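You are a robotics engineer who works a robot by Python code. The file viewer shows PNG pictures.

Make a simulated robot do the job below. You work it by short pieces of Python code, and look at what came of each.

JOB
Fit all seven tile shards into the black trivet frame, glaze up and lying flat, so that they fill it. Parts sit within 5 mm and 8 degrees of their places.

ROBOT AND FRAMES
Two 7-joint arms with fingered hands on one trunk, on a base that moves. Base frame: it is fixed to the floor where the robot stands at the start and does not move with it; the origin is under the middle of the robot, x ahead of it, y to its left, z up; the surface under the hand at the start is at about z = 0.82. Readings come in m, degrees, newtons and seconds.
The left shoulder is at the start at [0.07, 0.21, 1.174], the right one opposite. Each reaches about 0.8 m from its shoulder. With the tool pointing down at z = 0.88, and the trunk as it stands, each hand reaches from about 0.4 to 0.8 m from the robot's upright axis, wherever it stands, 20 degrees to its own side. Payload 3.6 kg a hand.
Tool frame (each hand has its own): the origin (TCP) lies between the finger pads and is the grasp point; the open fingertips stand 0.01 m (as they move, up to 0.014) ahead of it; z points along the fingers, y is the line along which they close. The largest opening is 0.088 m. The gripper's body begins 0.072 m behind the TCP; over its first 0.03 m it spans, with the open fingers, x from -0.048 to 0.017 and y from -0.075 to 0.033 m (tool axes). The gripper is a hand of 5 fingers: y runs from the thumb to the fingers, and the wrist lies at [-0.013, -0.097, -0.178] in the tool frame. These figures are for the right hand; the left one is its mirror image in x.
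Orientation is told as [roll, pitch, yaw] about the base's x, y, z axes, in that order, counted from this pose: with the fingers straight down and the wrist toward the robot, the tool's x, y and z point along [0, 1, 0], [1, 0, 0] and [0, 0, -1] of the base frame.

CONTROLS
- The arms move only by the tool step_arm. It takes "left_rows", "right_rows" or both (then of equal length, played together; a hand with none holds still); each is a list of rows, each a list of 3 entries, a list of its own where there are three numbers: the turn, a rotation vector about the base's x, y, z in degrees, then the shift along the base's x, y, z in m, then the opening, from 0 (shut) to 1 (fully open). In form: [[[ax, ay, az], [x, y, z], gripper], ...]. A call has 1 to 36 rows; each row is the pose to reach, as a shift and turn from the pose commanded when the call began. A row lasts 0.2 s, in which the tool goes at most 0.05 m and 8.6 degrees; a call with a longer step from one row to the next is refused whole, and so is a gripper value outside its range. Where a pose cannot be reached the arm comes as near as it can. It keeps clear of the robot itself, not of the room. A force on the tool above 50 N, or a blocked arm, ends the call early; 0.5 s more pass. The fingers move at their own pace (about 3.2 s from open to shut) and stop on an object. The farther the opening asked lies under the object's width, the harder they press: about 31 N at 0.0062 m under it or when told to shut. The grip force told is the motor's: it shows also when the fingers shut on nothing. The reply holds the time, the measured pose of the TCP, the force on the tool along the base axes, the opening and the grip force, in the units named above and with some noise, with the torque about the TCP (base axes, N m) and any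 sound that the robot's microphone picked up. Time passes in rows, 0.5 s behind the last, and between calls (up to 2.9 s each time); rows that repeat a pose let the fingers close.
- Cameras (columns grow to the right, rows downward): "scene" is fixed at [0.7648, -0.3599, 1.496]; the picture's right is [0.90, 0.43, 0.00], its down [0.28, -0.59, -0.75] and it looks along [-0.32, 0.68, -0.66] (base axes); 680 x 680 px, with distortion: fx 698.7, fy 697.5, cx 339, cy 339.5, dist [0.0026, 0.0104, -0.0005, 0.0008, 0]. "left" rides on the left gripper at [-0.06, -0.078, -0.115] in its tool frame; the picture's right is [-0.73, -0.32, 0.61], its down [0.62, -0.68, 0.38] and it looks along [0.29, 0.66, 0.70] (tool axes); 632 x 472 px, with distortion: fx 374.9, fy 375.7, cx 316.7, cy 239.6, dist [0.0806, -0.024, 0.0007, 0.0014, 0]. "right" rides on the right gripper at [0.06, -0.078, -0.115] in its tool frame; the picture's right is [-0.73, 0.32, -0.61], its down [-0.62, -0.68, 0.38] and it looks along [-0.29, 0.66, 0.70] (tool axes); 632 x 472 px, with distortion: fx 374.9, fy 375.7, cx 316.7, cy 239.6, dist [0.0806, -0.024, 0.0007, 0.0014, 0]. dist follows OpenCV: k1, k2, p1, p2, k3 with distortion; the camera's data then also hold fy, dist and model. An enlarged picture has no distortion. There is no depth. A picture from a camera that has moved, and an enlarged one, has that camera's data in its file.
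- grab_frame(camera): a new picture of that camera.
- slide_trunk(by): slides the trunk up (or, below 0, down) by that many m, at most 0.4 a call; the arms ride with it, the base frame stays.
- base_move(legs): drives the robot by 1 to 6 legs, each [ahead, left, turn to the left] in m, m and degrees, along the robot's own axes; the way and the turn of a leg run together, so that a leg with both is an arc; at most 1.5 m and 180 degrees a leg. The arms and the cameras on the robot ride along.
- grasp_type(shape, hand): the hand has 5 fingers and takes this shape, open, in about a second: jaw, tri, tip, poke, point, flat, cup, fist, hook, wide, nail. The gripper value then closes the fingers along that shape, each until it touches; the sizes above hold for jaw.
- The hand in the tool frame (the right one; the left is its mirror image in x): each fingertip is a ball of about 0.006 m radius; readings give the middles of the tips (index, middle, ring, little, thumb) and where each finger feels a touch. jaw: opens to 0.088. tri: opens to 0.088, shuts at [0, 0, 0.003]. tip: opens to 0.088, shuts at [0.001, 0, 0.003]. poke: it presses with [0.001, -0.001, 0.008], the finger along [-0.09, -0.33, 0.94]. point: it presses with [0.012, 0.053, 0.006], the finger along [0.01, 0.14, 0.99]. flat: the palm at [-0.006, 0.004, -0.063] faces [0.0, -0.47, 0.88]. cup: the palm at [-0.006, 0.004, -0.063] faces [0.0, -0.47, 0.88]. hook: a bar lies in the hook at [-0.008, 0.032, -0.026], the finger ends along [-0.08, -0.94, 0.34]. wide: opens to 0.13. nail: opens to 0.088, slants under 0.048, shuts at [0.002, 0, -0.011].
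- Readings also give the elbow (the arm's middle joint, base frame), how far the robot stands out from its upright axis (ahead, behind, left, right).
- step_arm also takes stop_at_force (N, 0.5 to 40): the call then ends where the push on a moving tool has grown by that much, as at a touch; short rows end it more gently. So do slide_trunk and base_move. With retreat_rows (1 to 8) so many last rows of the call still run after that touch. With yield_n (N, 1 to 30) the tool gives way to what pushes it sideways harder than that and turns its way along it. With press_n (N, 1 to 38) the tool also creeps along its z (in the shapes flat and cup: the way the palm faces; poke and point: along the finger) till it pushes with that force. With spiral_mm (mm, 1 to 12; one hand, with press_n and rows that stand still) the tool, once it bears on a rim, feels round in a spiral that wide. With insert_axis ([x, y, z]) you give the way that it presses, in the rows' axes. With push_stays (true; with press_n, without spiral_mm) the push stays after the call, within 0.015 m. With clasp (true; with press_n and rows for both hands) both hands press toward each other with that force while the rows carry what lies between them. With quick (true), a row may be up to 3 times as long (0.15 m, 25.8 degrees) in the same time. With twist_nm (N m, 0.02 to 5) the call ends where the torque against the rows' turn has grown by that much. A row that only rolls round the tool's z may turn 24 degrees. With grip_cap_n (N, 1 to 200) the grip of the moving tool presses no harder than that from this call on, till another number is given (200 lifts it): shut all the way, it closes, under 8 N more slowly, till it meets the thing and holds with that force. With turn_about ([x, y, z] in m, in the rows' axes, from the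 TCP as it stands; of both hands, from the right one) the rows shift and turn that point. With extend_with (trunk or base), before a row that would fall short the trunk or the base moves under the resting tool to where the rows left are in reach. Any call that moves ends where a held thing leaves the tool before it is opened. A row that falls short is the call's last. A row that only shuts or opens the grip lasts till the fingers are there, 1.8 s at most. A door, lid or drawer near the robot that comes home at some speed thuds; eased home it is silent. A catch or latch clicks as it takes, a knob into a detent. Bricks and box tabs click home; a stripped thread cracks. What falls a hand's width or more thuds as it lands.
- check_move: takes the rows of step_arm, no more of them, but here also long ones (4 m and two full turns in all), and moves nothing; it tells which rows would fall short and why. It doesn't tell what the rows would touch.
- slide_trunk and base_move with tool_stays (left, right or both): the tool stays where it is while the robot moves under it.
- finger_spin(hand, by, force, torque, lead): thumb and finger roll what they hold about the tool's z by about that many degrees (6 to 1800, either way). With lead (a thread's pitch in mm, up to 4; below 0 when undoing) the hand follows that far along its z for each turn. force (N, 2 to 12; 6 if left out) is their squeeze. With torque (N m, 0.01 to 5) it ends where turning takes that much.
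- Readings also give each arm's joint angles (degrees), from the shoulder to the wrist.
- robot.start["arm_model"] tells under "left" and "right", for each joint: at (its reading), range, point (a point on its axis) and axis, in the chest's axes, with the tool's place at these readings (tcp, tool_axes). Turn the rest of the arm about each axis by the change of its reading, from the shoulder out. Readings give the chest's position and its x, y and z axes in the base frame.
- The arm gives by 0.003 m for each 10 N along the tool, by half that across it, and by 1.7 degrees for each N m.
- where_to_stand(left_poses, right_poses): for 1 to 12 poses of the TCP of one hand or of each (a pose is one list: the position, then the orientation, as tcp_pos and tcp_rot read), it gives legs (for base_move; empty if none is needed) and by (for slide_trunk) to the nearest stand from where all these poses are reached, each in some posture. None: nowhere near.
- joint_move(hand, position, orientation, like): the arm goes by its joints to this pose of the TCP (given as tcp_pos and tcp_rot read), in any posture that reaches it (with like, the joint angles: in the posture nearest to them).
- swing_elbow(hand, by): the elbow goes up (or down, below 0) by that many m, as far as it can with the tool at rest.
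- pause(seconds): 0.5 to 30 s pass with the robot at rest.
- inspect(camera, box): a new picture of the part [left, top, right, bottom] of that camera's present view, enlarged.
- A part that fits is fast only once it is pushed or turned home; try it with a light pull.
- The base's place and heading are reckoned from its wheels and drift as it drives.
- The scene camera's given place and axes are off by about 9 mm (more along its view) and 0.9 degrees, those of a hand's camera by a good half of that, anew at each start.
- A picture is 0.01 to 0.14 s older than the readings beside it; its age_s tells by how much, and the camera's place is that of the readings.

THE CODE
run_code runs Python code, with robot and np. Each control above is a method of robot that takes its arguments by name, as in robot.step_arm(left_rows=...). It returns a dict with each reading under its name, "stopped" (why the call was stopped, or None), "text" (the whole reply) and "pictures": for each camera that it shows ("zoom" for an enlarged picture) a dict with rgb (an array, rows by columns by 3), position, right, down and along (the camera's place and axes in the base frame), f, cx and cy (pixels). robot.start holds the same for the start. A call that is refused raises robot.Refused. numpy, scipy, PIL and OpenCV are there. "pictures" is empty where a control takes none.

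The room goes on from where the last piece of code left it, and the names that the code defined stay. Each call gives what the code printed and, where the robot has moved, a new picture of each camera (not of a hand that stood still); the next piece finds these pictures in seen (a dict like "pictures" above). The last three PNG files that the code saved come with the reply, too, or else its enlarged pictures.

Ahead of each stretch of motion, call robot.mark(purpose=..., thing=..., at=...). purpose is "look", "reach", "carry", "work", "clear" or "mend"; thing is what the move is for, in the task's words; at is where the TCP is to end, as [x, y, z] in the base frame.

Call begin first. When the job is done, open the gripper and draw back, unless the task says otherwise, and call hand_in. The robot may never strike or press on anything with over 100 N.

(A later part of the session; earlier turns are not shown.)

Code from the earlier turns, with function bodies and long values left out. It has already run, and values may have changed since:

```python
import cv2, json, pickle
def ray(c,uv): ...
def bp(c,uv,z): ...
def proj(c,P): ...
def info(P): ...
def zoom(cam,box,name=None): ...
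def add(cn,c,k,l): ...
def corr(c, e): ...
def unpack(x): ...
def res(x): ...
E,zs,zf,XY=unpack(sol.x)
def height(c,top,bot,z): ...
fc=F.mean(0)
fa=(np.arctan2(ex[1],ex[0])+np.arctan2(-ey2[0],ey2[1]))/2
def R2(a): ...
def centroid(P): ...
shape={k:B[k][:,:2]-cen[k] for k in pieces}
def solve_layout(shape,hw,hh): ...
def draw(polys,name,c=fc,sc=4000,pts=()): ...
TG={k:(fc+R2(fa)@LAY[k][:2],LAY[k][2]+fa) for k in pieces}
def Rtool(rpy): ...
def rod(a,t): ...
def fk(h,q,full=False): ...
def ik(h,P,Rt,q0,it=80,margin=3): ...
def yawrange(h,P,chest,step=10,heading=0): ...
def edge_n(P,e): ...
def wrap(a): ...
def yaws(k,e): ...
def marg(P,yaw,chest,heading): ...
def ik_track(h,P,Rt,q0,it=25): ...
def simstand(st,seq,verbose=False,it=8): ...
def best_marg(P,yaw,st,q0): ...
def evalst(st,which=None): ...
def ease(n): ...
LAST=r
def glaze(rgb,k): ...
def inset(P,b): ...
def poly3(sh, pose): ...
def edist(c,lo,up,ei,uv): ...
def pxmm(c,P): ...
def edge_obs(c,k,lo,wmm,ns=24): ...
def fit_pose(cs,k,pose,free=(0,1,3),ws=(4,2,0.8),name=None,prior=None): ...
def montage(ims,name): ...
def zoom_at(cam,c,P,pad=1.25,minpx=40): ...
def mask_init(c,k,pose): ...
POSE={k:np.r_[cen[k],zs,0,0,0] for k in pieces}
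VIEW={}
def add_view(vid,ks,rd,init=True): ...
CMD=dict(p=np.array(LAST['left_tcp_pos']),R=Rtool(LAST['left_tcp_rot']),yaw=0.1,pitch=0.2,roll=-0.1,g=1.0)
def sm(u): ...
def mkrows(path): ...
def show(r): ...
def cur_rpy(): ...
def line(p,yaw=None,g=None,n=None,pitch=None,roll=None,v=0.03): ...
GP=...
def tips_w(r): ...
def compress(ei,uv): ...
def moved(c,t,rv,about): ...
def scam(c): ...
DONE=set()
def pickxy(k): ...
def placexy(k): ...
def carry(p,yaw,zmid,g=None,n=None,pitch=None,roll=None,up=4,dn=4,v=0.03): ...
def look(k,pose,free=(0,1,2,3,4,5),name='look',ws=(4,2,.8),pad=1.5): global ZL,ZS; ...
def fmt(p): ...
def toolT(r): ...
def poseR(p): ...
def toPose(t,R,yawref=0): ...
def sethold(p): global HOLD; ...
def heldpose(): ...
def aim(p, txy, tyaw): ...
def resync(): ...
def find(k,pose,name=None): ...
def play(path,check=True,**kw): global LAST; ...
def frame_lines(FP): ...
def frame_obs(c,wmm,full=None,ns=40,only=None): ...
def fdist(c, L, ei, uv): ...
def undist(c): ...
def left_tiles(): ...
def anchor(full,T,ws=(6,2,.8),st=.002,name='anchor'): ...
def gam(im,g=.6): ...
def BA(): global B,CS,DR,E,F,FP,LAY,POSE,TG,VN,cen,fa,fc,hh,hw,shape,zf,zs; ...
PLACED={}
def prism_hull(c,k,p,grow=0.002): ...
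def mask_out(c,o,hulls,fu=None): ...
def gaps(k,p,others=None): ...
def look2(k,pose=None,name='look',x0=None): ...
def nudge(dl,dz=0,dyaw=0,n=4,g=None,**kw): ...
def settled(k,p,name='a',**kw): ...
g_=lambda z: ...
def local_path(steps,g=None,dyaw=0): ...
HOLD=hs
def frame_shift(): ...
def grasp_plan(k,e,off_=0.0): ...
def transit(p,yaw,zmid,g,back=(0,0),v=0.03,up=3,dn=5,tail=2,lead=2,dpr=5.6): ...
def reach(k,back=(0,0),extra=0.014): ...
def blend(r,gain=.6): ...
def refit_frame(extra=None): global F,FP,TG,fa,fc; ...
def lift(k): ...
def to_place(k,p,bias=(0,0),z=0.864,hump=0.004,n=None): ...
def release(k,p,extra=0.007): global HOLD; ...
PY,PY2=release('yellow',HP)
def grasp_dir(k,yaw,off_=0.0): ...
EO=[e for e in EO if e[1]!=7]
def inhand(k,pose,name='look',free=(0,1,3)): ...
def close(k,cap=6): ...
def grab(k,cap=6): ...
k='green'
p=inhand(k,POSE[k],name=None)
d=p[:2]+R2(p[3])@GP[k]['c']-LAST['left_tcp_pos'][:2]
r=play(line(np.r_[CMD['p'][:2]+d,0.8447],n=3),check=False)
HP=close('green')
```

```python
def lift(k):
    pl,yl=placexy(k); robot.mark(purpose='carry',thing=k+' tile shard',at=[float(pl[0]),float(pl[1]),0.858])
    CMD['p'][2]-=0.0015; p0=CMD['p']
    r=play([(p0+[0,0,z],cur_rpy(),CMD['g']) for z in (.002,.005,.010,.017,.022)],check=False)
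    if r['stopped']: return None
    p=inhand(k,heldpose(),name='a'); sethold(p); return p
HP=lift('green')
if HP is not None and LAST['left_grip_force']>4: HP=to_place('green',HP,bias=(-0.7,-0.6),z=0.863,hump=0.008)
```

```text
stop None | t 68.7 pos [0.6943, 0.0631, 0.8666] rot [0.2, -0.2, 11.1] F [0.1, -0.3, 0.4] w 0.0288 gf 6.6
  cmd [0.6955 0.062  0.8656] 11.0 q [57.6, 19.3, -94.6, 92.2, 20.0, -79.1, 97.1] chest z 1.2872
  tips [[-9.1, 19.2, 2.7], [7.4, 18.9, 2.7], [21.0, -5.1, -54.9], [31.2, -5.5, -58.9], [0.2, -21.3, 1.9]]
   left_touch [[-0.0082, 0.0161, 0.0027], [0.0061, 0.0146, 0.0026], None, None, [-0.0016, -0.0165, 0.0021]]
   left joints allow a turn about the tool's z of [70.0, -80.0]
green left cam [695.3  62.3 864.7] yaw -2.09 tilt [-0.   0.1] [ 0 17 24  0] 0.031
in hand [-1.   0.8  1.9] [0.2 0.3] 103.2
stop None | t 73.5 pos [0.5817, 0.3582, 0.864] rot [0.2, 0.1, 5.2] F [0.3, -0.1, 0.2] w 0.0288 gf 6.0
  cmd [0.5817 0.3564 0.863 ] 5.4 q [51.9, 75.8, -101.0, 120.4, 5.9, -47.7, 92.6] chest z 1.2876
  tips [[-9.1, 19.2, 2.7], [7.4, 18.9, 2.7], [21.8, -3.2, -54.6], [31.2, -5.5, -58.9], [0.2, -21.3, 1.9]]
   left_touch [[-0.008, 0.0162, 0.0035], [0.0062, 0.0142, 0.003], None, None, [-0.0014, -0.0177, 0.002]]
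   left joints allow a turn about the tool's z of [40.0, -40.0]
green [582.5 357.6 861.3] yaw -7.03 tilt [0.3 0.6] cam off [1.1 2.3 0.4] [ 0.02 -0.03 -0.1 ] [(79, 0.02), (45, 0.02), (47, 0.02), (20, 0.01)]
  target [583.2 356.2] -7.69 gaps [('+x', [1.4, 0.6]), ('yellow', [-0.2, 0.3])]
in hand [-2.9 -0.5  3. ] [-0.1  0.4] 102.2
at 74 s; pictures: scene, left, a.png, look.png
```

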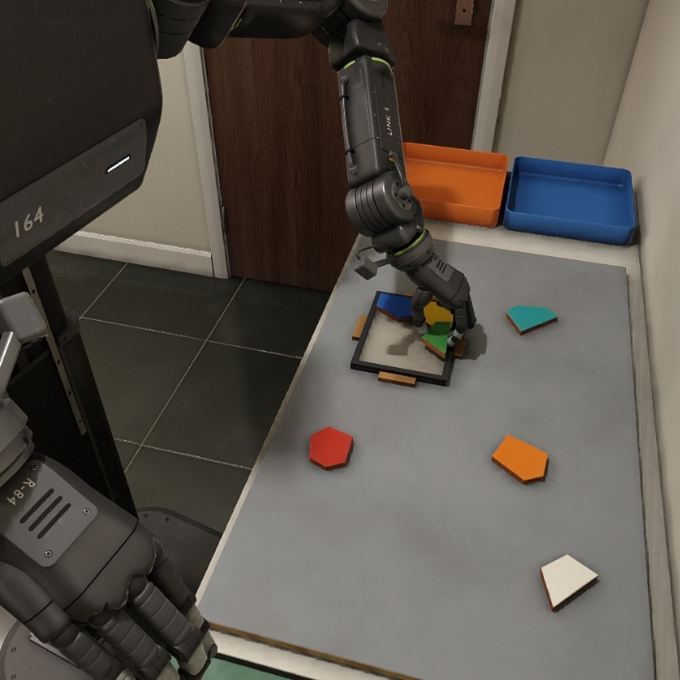

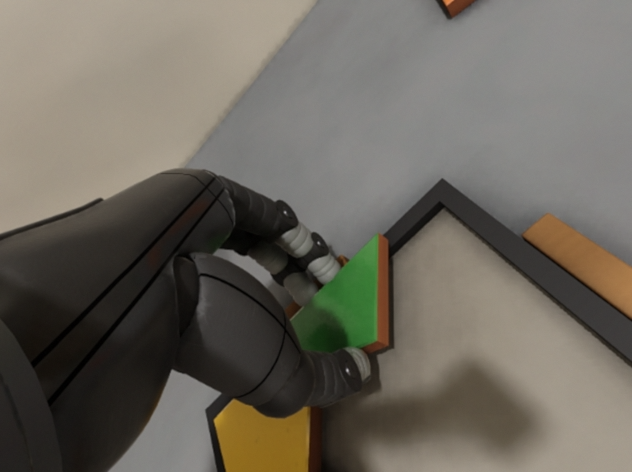

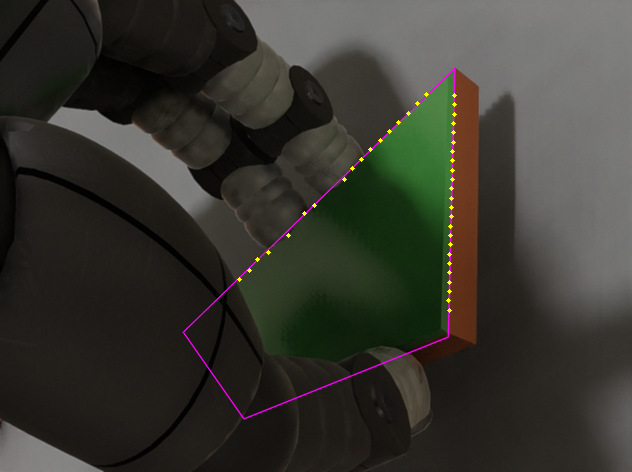

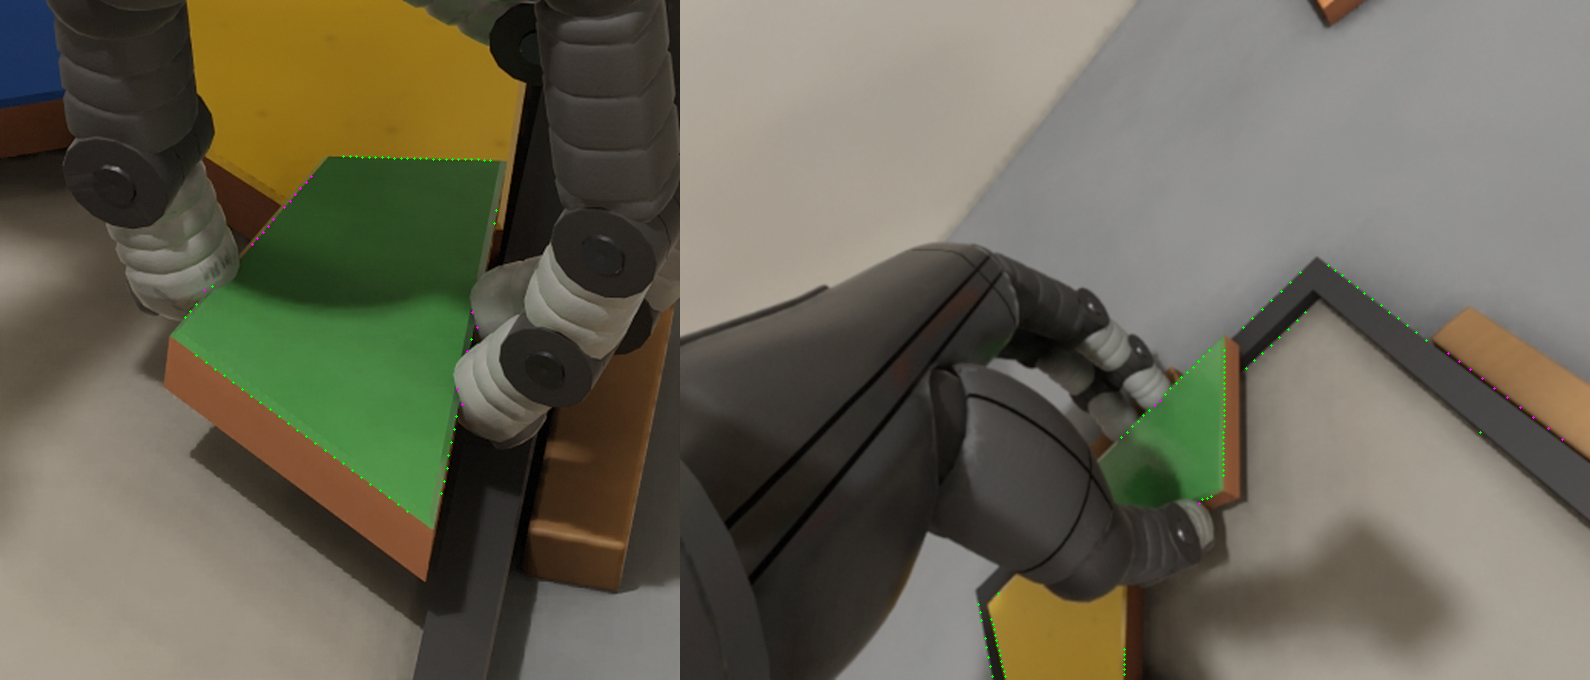

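```python
r=nudge([-0.4,-1.5],dz=-5.0,dyaw=-0.6,n=4)
HP=look2('green')
```

```text
stop None | t 74.7 pos [0.5812, 0.3555, 0.8597] rot [0.2, 0.0, 4.8] F [0.2, 0.4, -0.9] w 0.0288 gf 6.2
  cmd [0.5816 0.3548 0.858 ] 4.8 q [51.5, 75.3, -101.1, 119.8, 5.5, -47.2, 92.6] chest z 1.2876
  tips [[-9.1, 19.2, 2.7], [7.4, 18.9, 2.7], [21.8, -3.2, -54.6], [31.2, -5.5, -58.9], [0.2, -21.3, 1.9]]
   left_touch [[-0.0078, 0.0166, 0.0026], [0.0054, 0.0136, 0.0036], None, None, [-0.0011, -0.0174, 0.0026]]
   left joints allow a turn about the tool's z of [40.0, -40.0]
green [582.8 356.2 857.7] yaw -7.71 tilt [0.2 0.4] cam off [1.5 0.7 0.2] [-0.04 -0.1  -0.06] [(76, 0.02), (47, 0.02), (46, 0.02), (19, 0.01)]
  target [583.2 356.2] -7.69 gaps [('+x', [1.1, 1.1]), ('yellow', [1.2, 2.0])]
in hand [-0.1  0.1  2.2] [-0.   0.3] 102.5
at 75 s; pictures: scene, left, look.png
```

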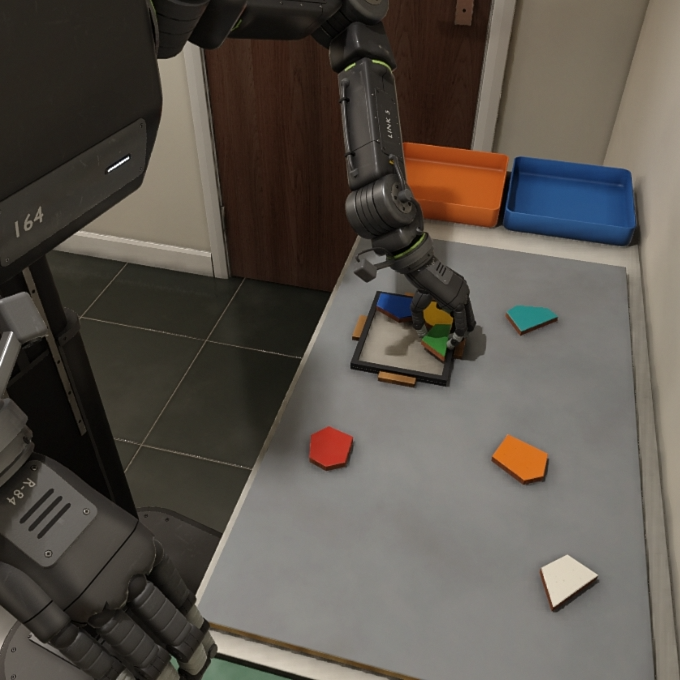

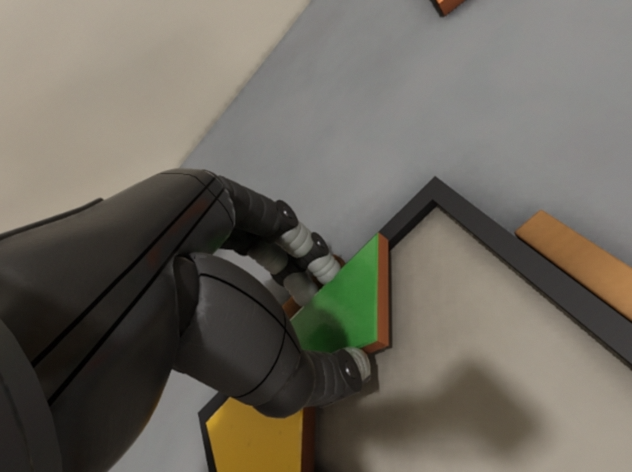

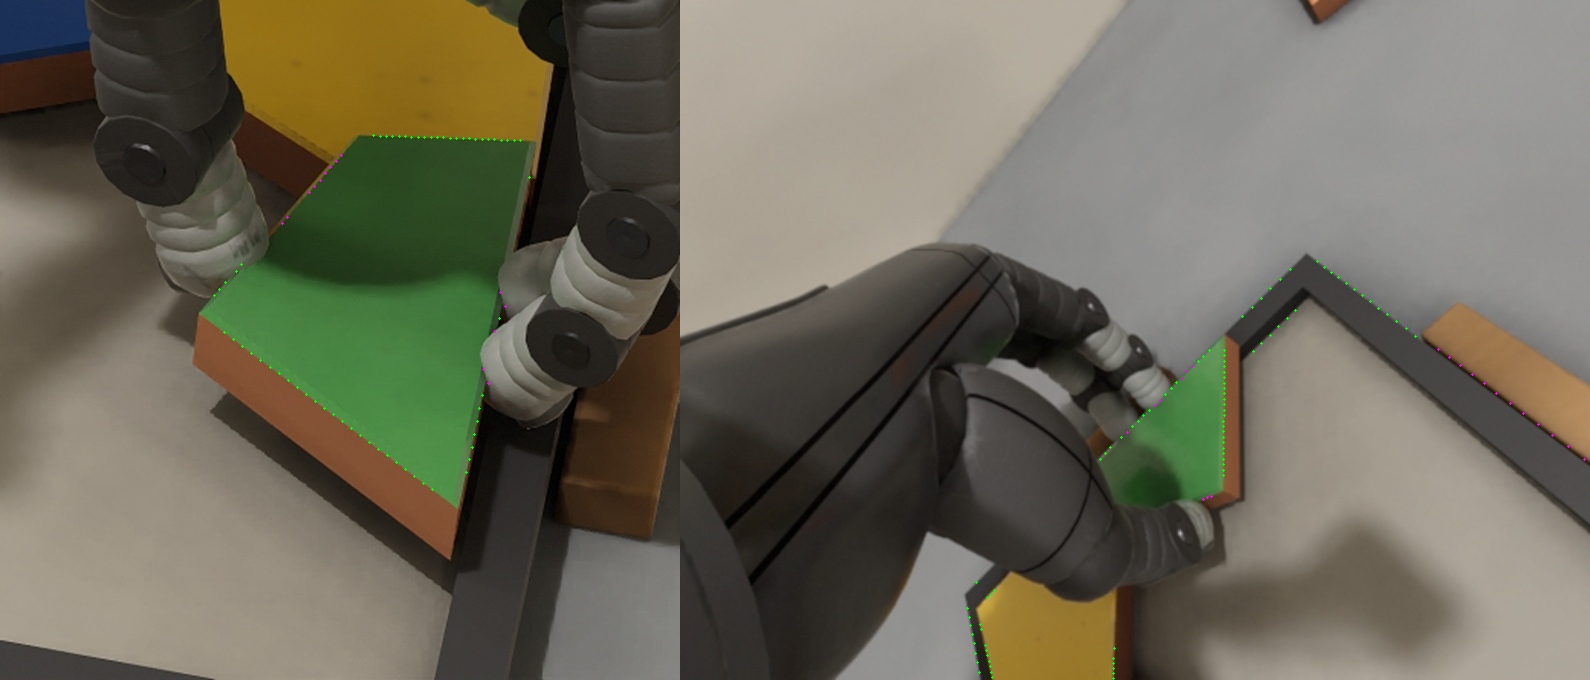

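```python
def release(k,p,extra=0.007,dz=0,dl=(0,0)):
    global HOLD
    P=CMD['p']+np.r_[R2(fa)@np.array(dl),dz]*1e-3
    r=play(([(P,cur_rpy(),CMD['g'])]*2 if dz else [])+[(P,cur_rpy(),(GP[k]['w']+extra)/0.0875)]*2,check=False)
    q=settled(k,p,name=None); hs=HOLD; q2=look2(k,q); HOLD=hs
    return q,q2
PG,PG2=release('green',HP,dz=-1.2)
```

```text
stop None | t 76.7 pos [0.5804, 0.3573, 0.8583] rot [0.2, 0.0, 4.8] F [0.0, 0.3, -0.1] w 0.0388 gf 0.1
  cmd [0.5816 0.3548 0.8568] 4.8 q [51.3, 75.1, -101.1, 119.6, 5.2, -47.2, 92.8] chest z 1.2876
  tips [[-7.6, 25.2, 3.1], [7.1, 25.0, 2.6], [20.9, -6.5, -47.8], [30.7, -6.8, -51.6], [0.4, -26.1, 1.7]]
   left_mean force [-0.01, -0.07, -0.36]
   right_mean force [-0.05, 0.1, -0.02]
   left joints allow a turn about the tool's z of [40.0, -40.0]
green flat [582.4 355.5 849.8] yaw -8.59 tilt [0. 0.] [24 17 24 18] 0.061 off [-0.9 -0.5] -0.9 [('+x', [1.0, 2.1]), ('yellow', [1.7, 2.8])]
green [582.4 355.5 849.9] yaw -8.55 tilt [0.2 0. ] cam off [0.8 1.2 0.2] [-0.07 -0.12 -0.02] [(82, 0.02), (58, 0.02), (55, 0.02), (19, 0.01)]
  target [583.2 356.2] -7.69 gaps [('+x', [1.1, 2.1]), ('yellow', [1.6, 2.8])]
in hand [-3.1  0.9  8.6] [0. 0.] 103.3
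at 77 s; pictures: scene, left, look.png
```

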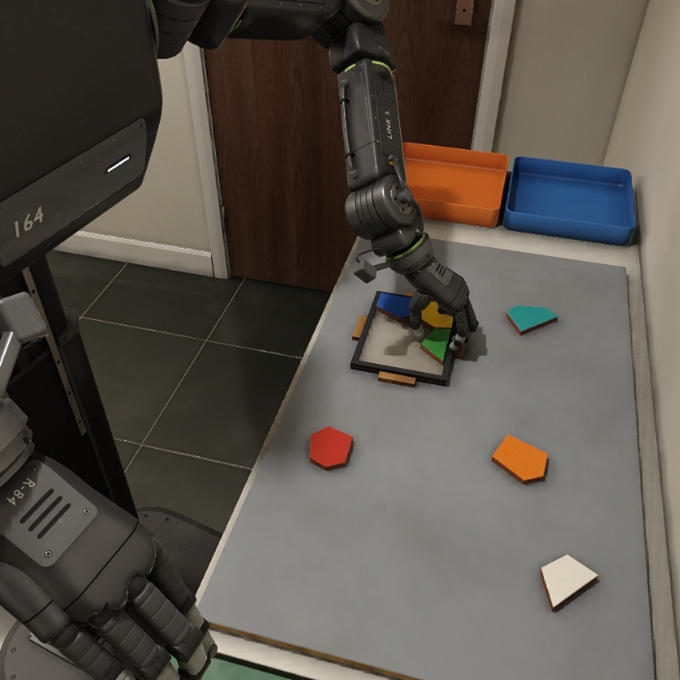

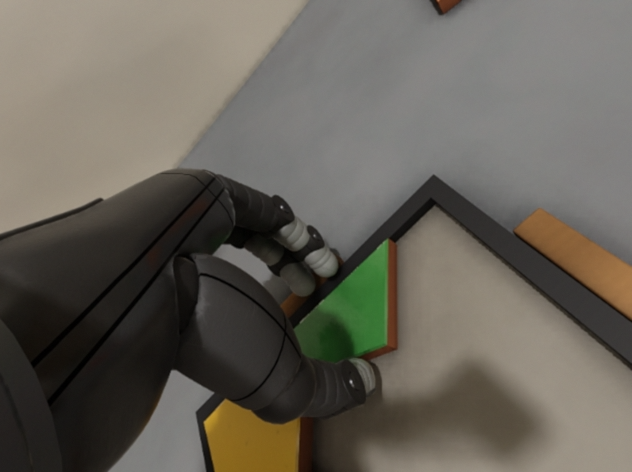

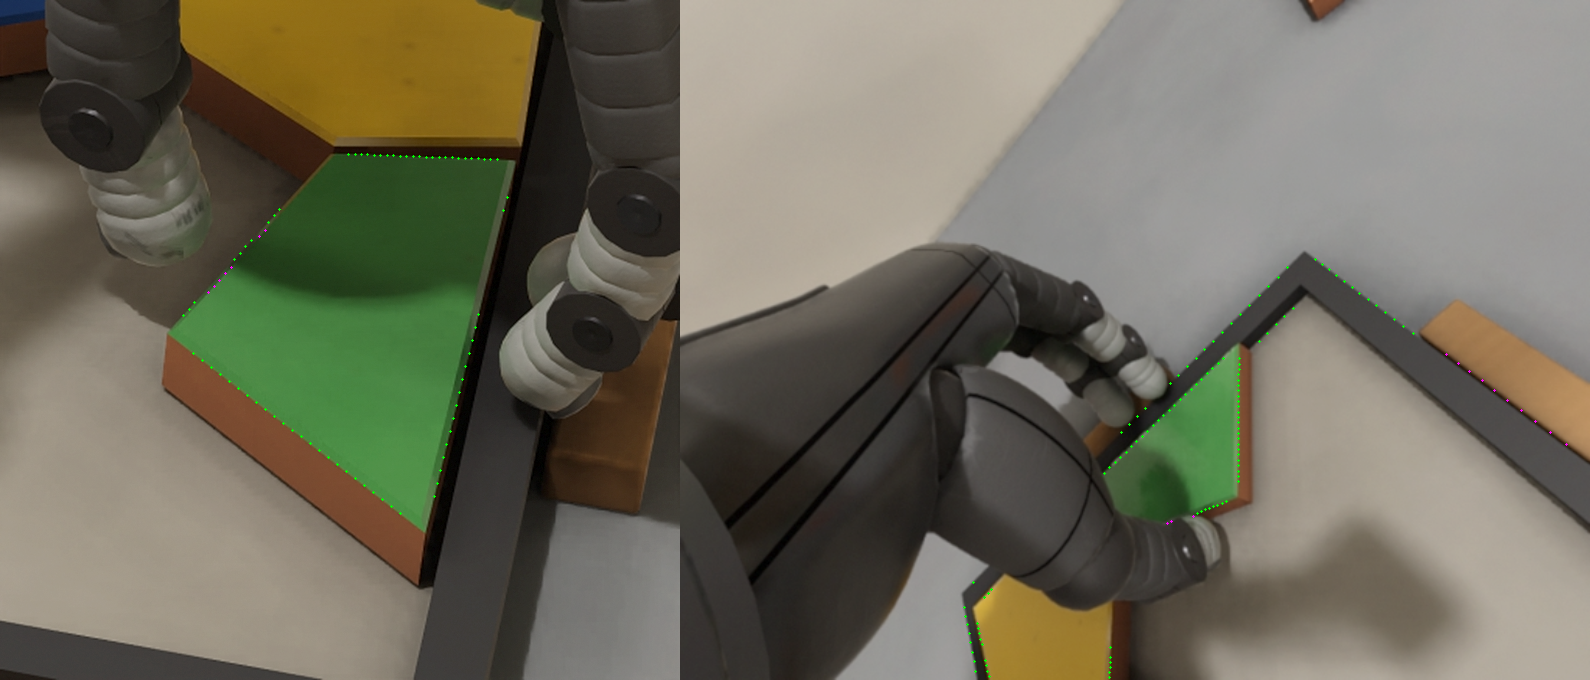

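```python
PLACED['green']=PG
def loc(P): return (np.array(P)[...,:2]-fc)@R2(fa)*1e3
def wld(l): return fc+R2(fa)@(np.array(l[:2])*1e-3)
def lpoly(k): return loc(poly3(shape[k],PLACED[k])[0])
def epoint(k,e,u,gap,r=6.0):
    p,q,d,n=edge_n(lpoly(k),e); return p+(q-p)*u+n*(r+gap)
def tip_path(pts,tip,camoff,g=None):
    offs=np.array(LAST['left_tcp_pos'])+np.array(camoff)*1e-3-CMD['p']; out=[]
    for l,z,rpy in pts: out.append((np.r_[wld(l),z]-Rtool(rpy)@tip-offs,np.array(rpy,float),CMD['g'] if g is None else g))
    return out
th=np.array([0.0002,-0.0258,0.0022]); camoff=[0.8,1.2,0.2]
t0=np.array(LAST['left_tcp_pos'])+np.array(camoff)*1e-3+Rtool(cur_rpy())@th; print(loc(t0),t0[2])
a=cur_rpy(); b=a+[0,-8,0]; zt_=0.8500
g0=epoint('green',3,0.42,1.5); dg=np.array([0.95,0.3]); y0=epoint('yellow',3,0.62,1.2); dy=np.array([0.93,0.37])
pts=[(loc(t0)*.5+g0*.5,0.853,(a+b)/2),(g0,zt_,b)]+[(g0+dg*s,zt_,b) for s in(1.5,3,4.3,5.3,5.3)]
path=tip_path(pts,th,camoff); print(g0,y0,[loc(p[0]).round(1) for p in path])
robot.mark(purpose='work',thing='green tile shard',at=path[-1][0].round(4).tolist())
offs_keep=np.array(LAST['left_tcp_pos'])+np.array(camoff)*1e-3-CMD['p']
r=play(path)
def survey(ks=None):
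    refit_frame()
    for j in (ks or PLACED): PLACED[j]=settled(j,PLACED[j],name=None,ws=(2.5,1.5,.7))
    zoom('scene',[345,280,470,395],'a')
survey(['green'])
```

```text
[16.2525 -7.1888] 0.8563
[18.9796 -5.4532] [12.1859 21.5995] [array([ 42.7, -13.2]), array([ 43.7, -12.3]), array([ 45.1, -11.8]), array([ 46.6, -11.4]), array([ 47.8, -11. ]), array([ 48.8, -10.7]), array([ 48.8, -10.7])]
stop None | t 78.3 pos [0.588, 0.3617, 0.8574] rot [0.5, -8.0, 4.8] F [-0.5, -0.5, 0.6] w 0.0398 gf 0.1
  cmd [0.588  0.3596 0.8541] 4.8 q [46.0, 75.0, -99.7, 118.8, -10.8, -48.1, 103.4] chest z 1.2876
  tips [[-7.6, 25.2, 3.1], [7.1, 25.0, 2.6], [21.5, -5.6, -45.9], [30.7, -6.8, -51.6], [0.0, -27.0, 1.6]]
   left_touch [None, None, None, None, [-0.0012, -0.022, 0.0031]]
   left joints allow a turn about the tool's z of [310.0, -40.0]
frame [538.  360.3] 11.39 moved [-0.14  0.02] [ 4 71 38 71] 0.016
green flat [584.  355.8 849.8] yaw -7.76 tilt [0. 0.] [24 18 24 16] 0.047 off [ 0.8 -0.5] 0.0 [('+x', [-0.2, -0.2]), ('yellow', [2.1, 2.9])]
at 78 s; pictures: scene, left, a.png
```

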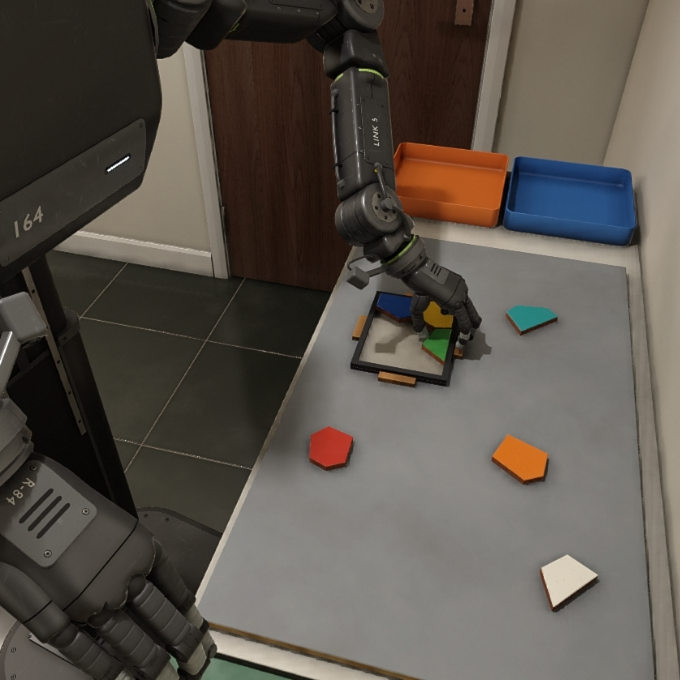

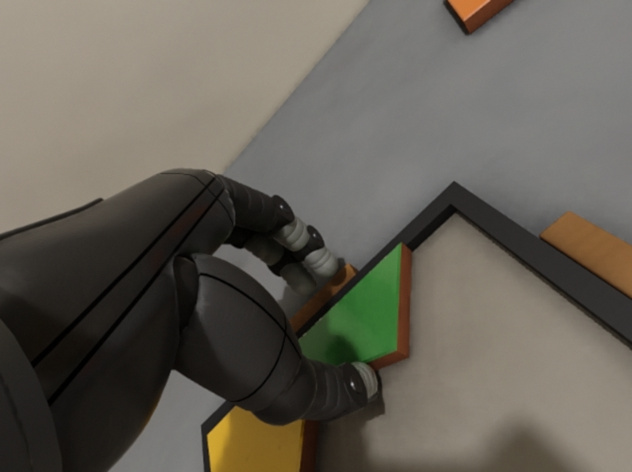

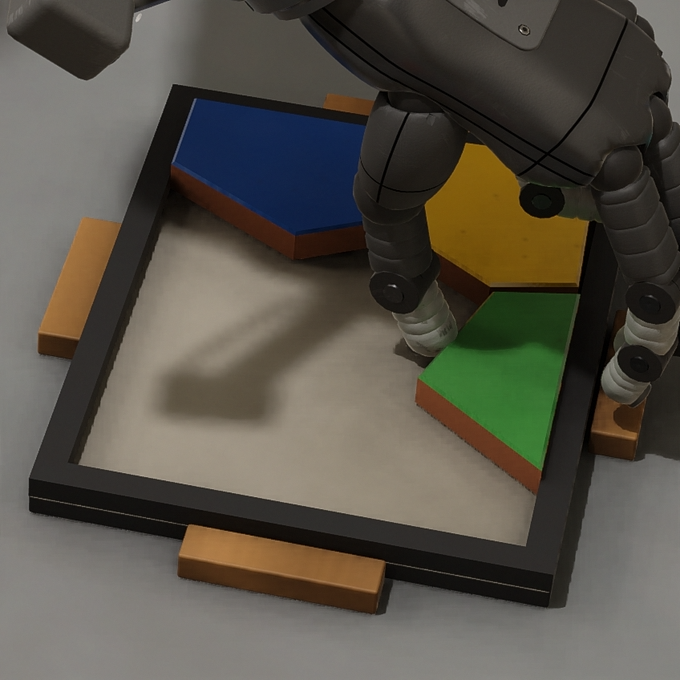

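```python
def tip_path2(pts,tip,offs,g=None): return [(np.r_[wld(l),z]-Rtool(rpy)@tip-offs,np.array(rpy,float),CMD['g'] if g is None else g) for l,z,rpy in pts]
zt_=0.8490; dy=np.array([0.9,0.43])
pts=[((18,-1),zt_,b),((13,13),zt_,b),(y0,zt_,b)]+[(y0+dy*s,zt_,b) for s in(1.7,3.3,4.7,5.7,5.7)]
path=tip_path2(pts,th,offs_keep)
robot.mark(purpose='work',thing='yellow tile shard',at=path[-1][0].round(4).tolist())
r=play(path); survey(['yellow'])
g1=epoint('green',2,0.72,1.5); dg=np.array([0.1,1.0]); print(g1)
pts=[((12,16),zt_,b),((12,-8),zt_,b),((19,-28),zt_,b),(g1+[-3,-1],zt_,b),(g1,zt_,b)]+[(g1+dg*s,zt_,b) for s in(1.7,3.2,4.4,4.4)]
path=tip_path2(pts,th,offs_keep)
robot.mark(purpose='work',thing='green tile shard',at=path[-1][0].round(4).tolist())
r=play(path); survey(['green'])
```

```text
stop None | t 80.2 pos [0.5756, 0.3871, 0.8543] rot [0.5, -7.9, 4.8] F [-0.2, -1.2, 1.4] w 0.0394 gf 0.0
  cmd [0.5758 0.3856 0.8531] 4.8 q [44.1, 79.0, -99.3, 117.9, -14.2, -43.7, 106.0] chest z 1.2876
  tips [[-7.6, 25.2, 3.1], [7.1, 25.0, 2.6], [21.5, -5.6, -45.9], [30.7, -6.8, -51.6], [0.0, -27.0, 1.6]]
   left_touch [None, None, None, None, [-0.0024, -0.0286, 0.0085]]
   left joints allow a turn about the tool's z of [310.0, -50.0]
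frame [538.  360.4] 11.4 moved [0.01 0.01] [10 71 41 68] 0.017
yellow flat [561.2 414.8 849.8] yaw 29.63 tilt [0. 0.] [24 18 23  1  0] 0.051 off [-0.2  0.9] -0.0 [('+y', [-0.3, -0.3]), ('+x', [0.8, 0.9]), ('green', [2.9, 2.9]), ('blue', [1.4, 1.5])]
[ 27.6418 -37.8881]
stop None | t 82.7 pos [0.5947, 0.3319, 0.8552] rot [0.4, -7.7, 4.7] F [-9.6, -0.2, 2.1] w 0.0423 gf 0.1
  cmd [0.5977 0.3313 0.8531] 4.8 q [48.2, 70.4, -101.1, 119.0, -8.2, -52.7, 102.2] chest z 1.2869
  tips [[-7.6, 25.2, 3.1], [7.1, 25.0, 2.6], [21.5, -5.6, -45.9], [30.7, -6.8, -51.6], [-0.6, -30.6, 3.1]]
   left_touch [None, None, None, None, [-0.0019, -0.0269, 0.0037]]
   left joints allow a turn about the tool's z of [320.0, -30.0]
frame [539.4 360. ] 11.87 moved [ 1.37 -0.62] [ 4 71 19 43] 0.011
green flat [584.6 355.8 849.8] yaw -7.28 tilt [0. 0.] [0 7 0 0] 0.003 off [-0.1 -0.3] 0.0 [('+x', [0.7, 0.6]), ('yellow', [3.1, 2.9])]
at 83 s; pictures: scene, left, a.png
```

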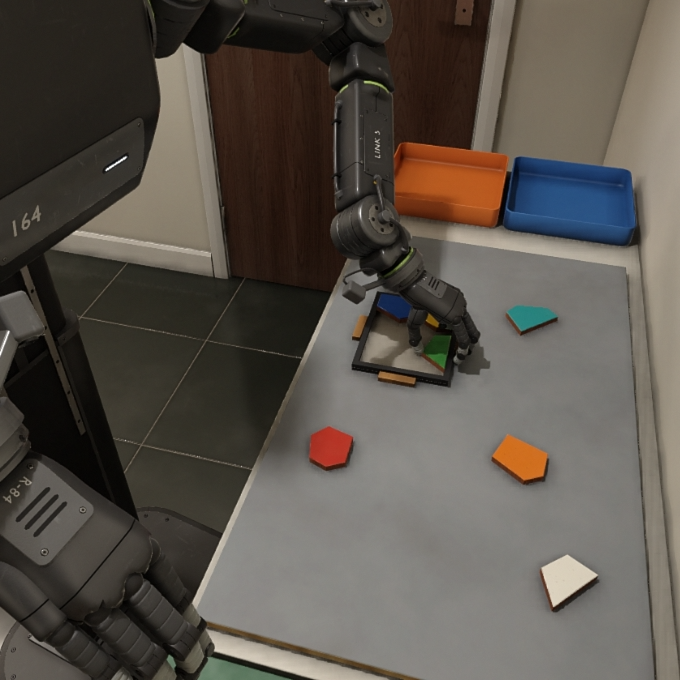

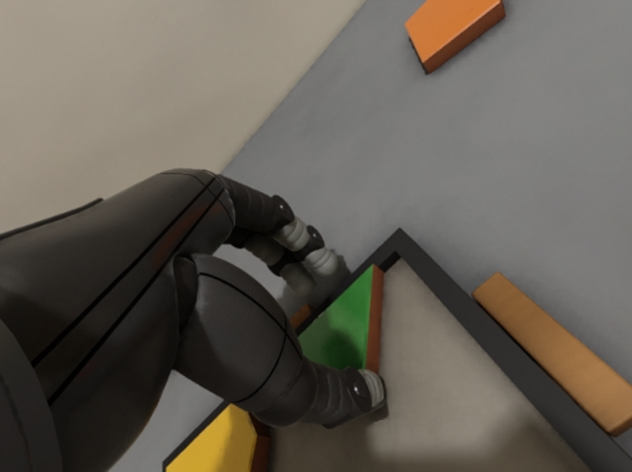

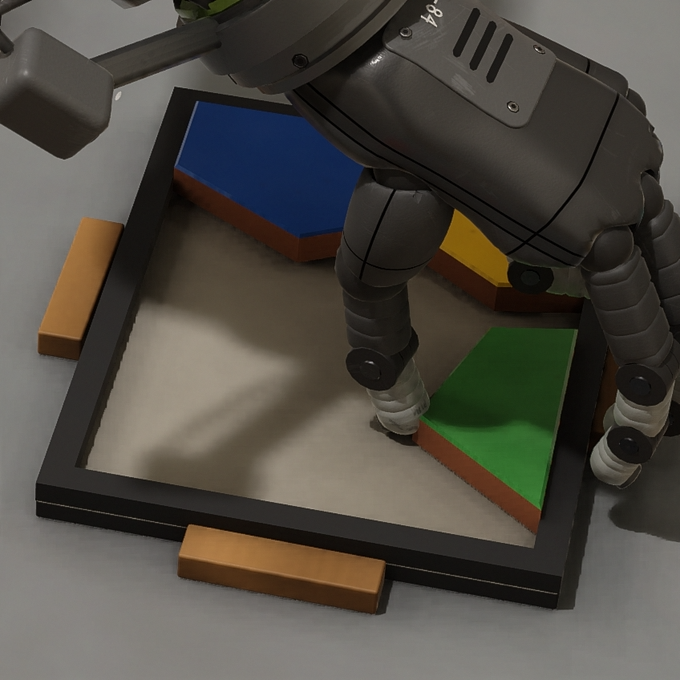

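```python
p=PLACED['green'].copy(); p[:2]+=R2(fa)@[0.001,-0.012]
PLACED['green']=settled('green',p,name='a')
print(lpoly('green'))
def thumb_now(tip=th,offs=None): 
    t=CMD['p']+(offs_keep if offs is None else offs)+CMD['R']@tip; return loc(t),t[2]
print(thumb_now())
def clear_of(l,ks=None): return {j:round(-cv2.pointPolygonTest(lpoly(j).astype(np.float32),(float(l[0]),float(l[1])),True)-6.5,1) for j in (ks or PLACED)}
g1=epoint('green',2,0.68,2.5); print(g1)
for l in [thumb_now()[0],(14,-36),(13,-44),(20,-50),g1]: print(l,clear_of(l))
```

```text
green flat [588.4 342.1 849.8] yaw -7.35 tilt [0. 0.] [24 14 24 20] 0.044 off [  0.8 -14.5] -0.1 [('+x', [-0.3, -0.2]), ('yellow', [17.1, 17.0])]
[[ 35.4899  -0.0295]
 [ 57.9829   5.0091]
 [ 57.9302 -65.0551]
 [ 22.0696 -38.3896]]
(array([ 26.4344, -33.0971]), np.float64(0.849))
[ 28.473  -53.7435]
[ 26.4344 -33.0971] {'blue': 65.7, 'yellow': 43.9, 'green': -8.9}
(14, -36) {'blue': 62.3, 'yellow': 49.7, 'green': 1.9}
(13, -44) {'blue': 68.9, 'yellow': 57.6, 'green': 4.2}
(20, -50) {'blue': 77.5, 'yellow': 61.6, 'green': 4.1}
[ 28.473  -53.7435] {'blue': 84.8, 'yellow': 64.3, 'green': 2.0}
at 83 s; pictures: a.png
```

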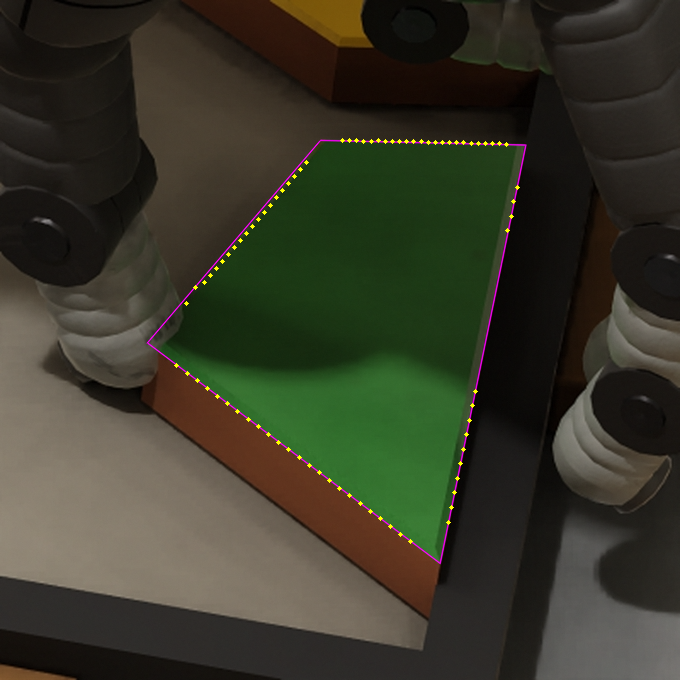

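```python
gc=epoint('green',2,0.47,0.0)
L_=[(18,-33),(12,-36),(11,-45),(18,-54),(28,-61),gc+[0,-3.5]]; print([clear_of(l,['green']) for l in L_],gc)
L_+=[gc+[0,s] for s in(-1,2.5,6.5,10.5,13.5,15.5,16.7,16.7)]
path=tip_path2([(l,0.8495,b) for l in L_],th,offs_keep)
robot.mark(purpose='mend',thing='green tile shard',at=path[-1][0].round(4).tolist())
r=play(path)
PLACED['green'][:2]+=R2(fa)@[0,0.016]; survey(['green'])
```

```text
[{'green': -0.9}, {'green': 3.8}, {'green': 6.4}, {'green': 8.5}, {'green': 8.1}, {'green': 2.3}] [ 37.4955 -57.3371]
stop None | t 86.2 pos [0.6021, 0.3251, 0.856] rot [0.0, -7.2, 4.7] F [-21.0, -3.7, 0.9] w 0.0405 gf 0.1
  cmd [0.6101 0.3262 0.8536] 4.8 q [49.6, 68.8, -101.6, 118.0, -6.3, -52.6, 101.7] chest z 1.2879
  tips [[-7.6, 25.2, 3.1], [7.1, 25.0, 2.6], [21.5, -5.6, -45.9], [30.7, -6.8, -51.6], [-2.9, -33.8, 1.7]]
   left_touch [None, None, None, None, [-0.0036, -0.0301, 0.0026]]
   left joints allow a turn about the tool's z of [320.0, -30.0]
frame [539.5 359.8] 12.02 moved [ 0.02 -0.26] [ 6 68 14 47] 0.01
green flat [585.4 357.3 849.8] yaw -7.16 tilt [0. 0.] [ 0 17  0  0] 0.009 off [1.  1.1] -0.0 [('+x', [-0.4, -0.4]), ('yellow', [2.1, 1.8])]
at 86 s; pictures: scene, left, a.png
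```

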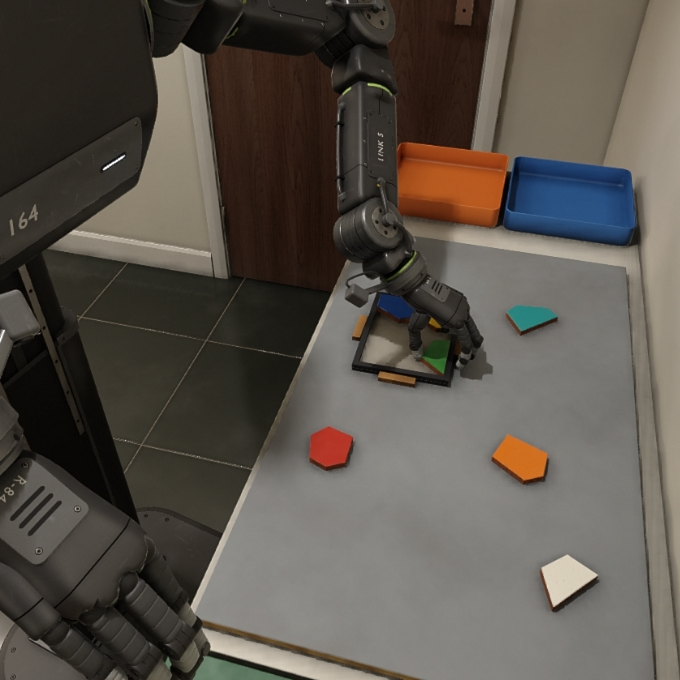

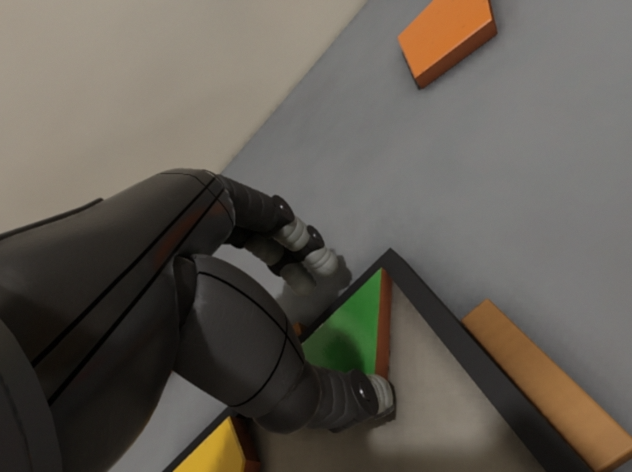

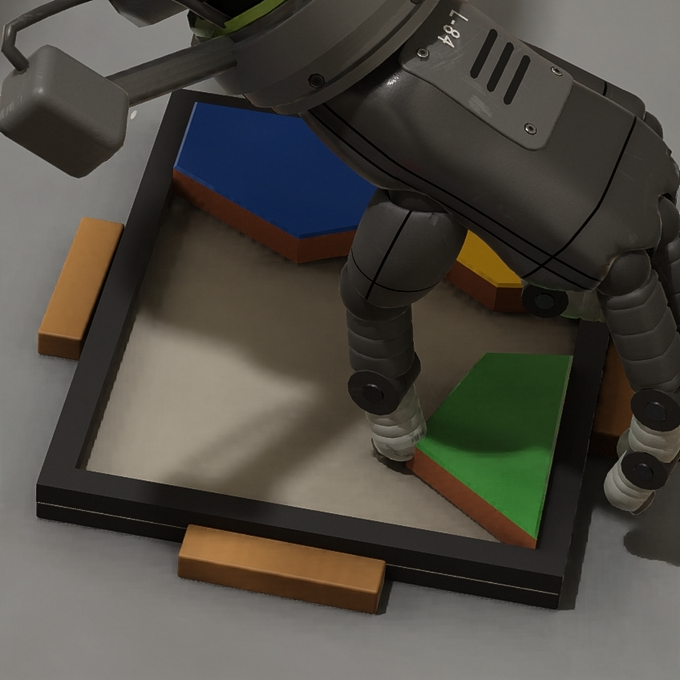

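```python
p=PLACED['green'].copy(); p[:2]=TG['green'][0]+R2(fa)@[0.001,-0.025]; PLACED['green']=settled('green',p,name=None); print(lpoly('green'))
gc=epoint('green',2,0.72,2.5); print(gc)
pts=[((28,-43),0.8495),((19,-45),0.8495),((15.5,-45),0.852),((15.5,-47),0.862),((21,-57),0.863),(gc,0.861),(gc,0.854),(gc,0.850)]
path=tip_path2([(l,z,b) for l,z in pts],th,offs_keep)
robot.mark(purpose='mend',thing='green tile shard',at=path[-1][0].round(4).tolist())
r=play(path); survey(['green'])
hs=HOLD; q2=look2('green',PLACED['green']); HOLD=hs
print(thumb_now(),loc(tips_w(LAST)),tips_w(LAST)[:,2])
```

```text
green flat [590.8 332.  849.8] yaw -7.41 tilt [0. 0.] [24 23 24 20] 0.072 off [  1.  -24.7] -0.3 [('+x', [-0.5, -0.2]), ('yellow', [27.3, 27.2])]
[[ 35.7386 -10.1948]
 [ 58.2508  -5.2429]
 [ 57.928  -75.3064]
 [ 22.1705 -48.5028]]
[ 27.0844 -62.8092]
stop None | t 88.5 pos [0.6045, 0.3047, 0.8557] rot [0.0, -7.9, 4.8] F [-0.4, 0.5, -0.4] w 0.038 gf 0.0
  cmd [0.6047 0.3022 0.8541] 4.8 q [48.0, 65.9, -99.9, 119.1, -6.8, -57.0, 101.5] chest z 1.2877
  tips [[-7.6, 25.2, 3.1], [7.1, 25.0, 2.6], [21.5, -5.6, -45.9], [30.7, -6.8, -51.6], [0.9, -27.3, 3.2]]
   left joints allow a turn about the tool's z of [70.0, -30.0]
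frame [539.4 359.8] 11.96 moved [-0.11  0.06] [ 0 56  6 41] 0.009
green flat [588.2 335.1 849.8] yaw -6.44 tilt [0. 0.] [ 7  8 22 19] 0.021 off [ -0.8 -21.2] 0.8 [('+x', [1.8, 0.9]), ('yellow', [23.5, 22.9])]
green [588.2 335.3 849.6] yaw -6.18 tilt [ 0.6 -0.8] cam off [0.6 1.8 1.4] [ 0.13  0.05 -0.01] [(56, 0.06), (67, 0.03), (49, 0.01), (12, 0.04)]
  target [584.5 356. ] -7.19 gaps [('+x', [1.8, 0.5]), ('yellow', [23.3, 22.6])]
in hand [ 30.2 -15.3   5.4] [-0.6  7. ] 101.1
(array([ 27.2622, -62.8454]), np.float64(0.85)) [[ 76.4994 -78.1263]
 [ 78.0677 -63.5078]
 [ 25.9771 -63.2099]] [0.8561 0.8566 0.8488]
at 88 s; pictures: scene, right, left, a.png, look.png
```

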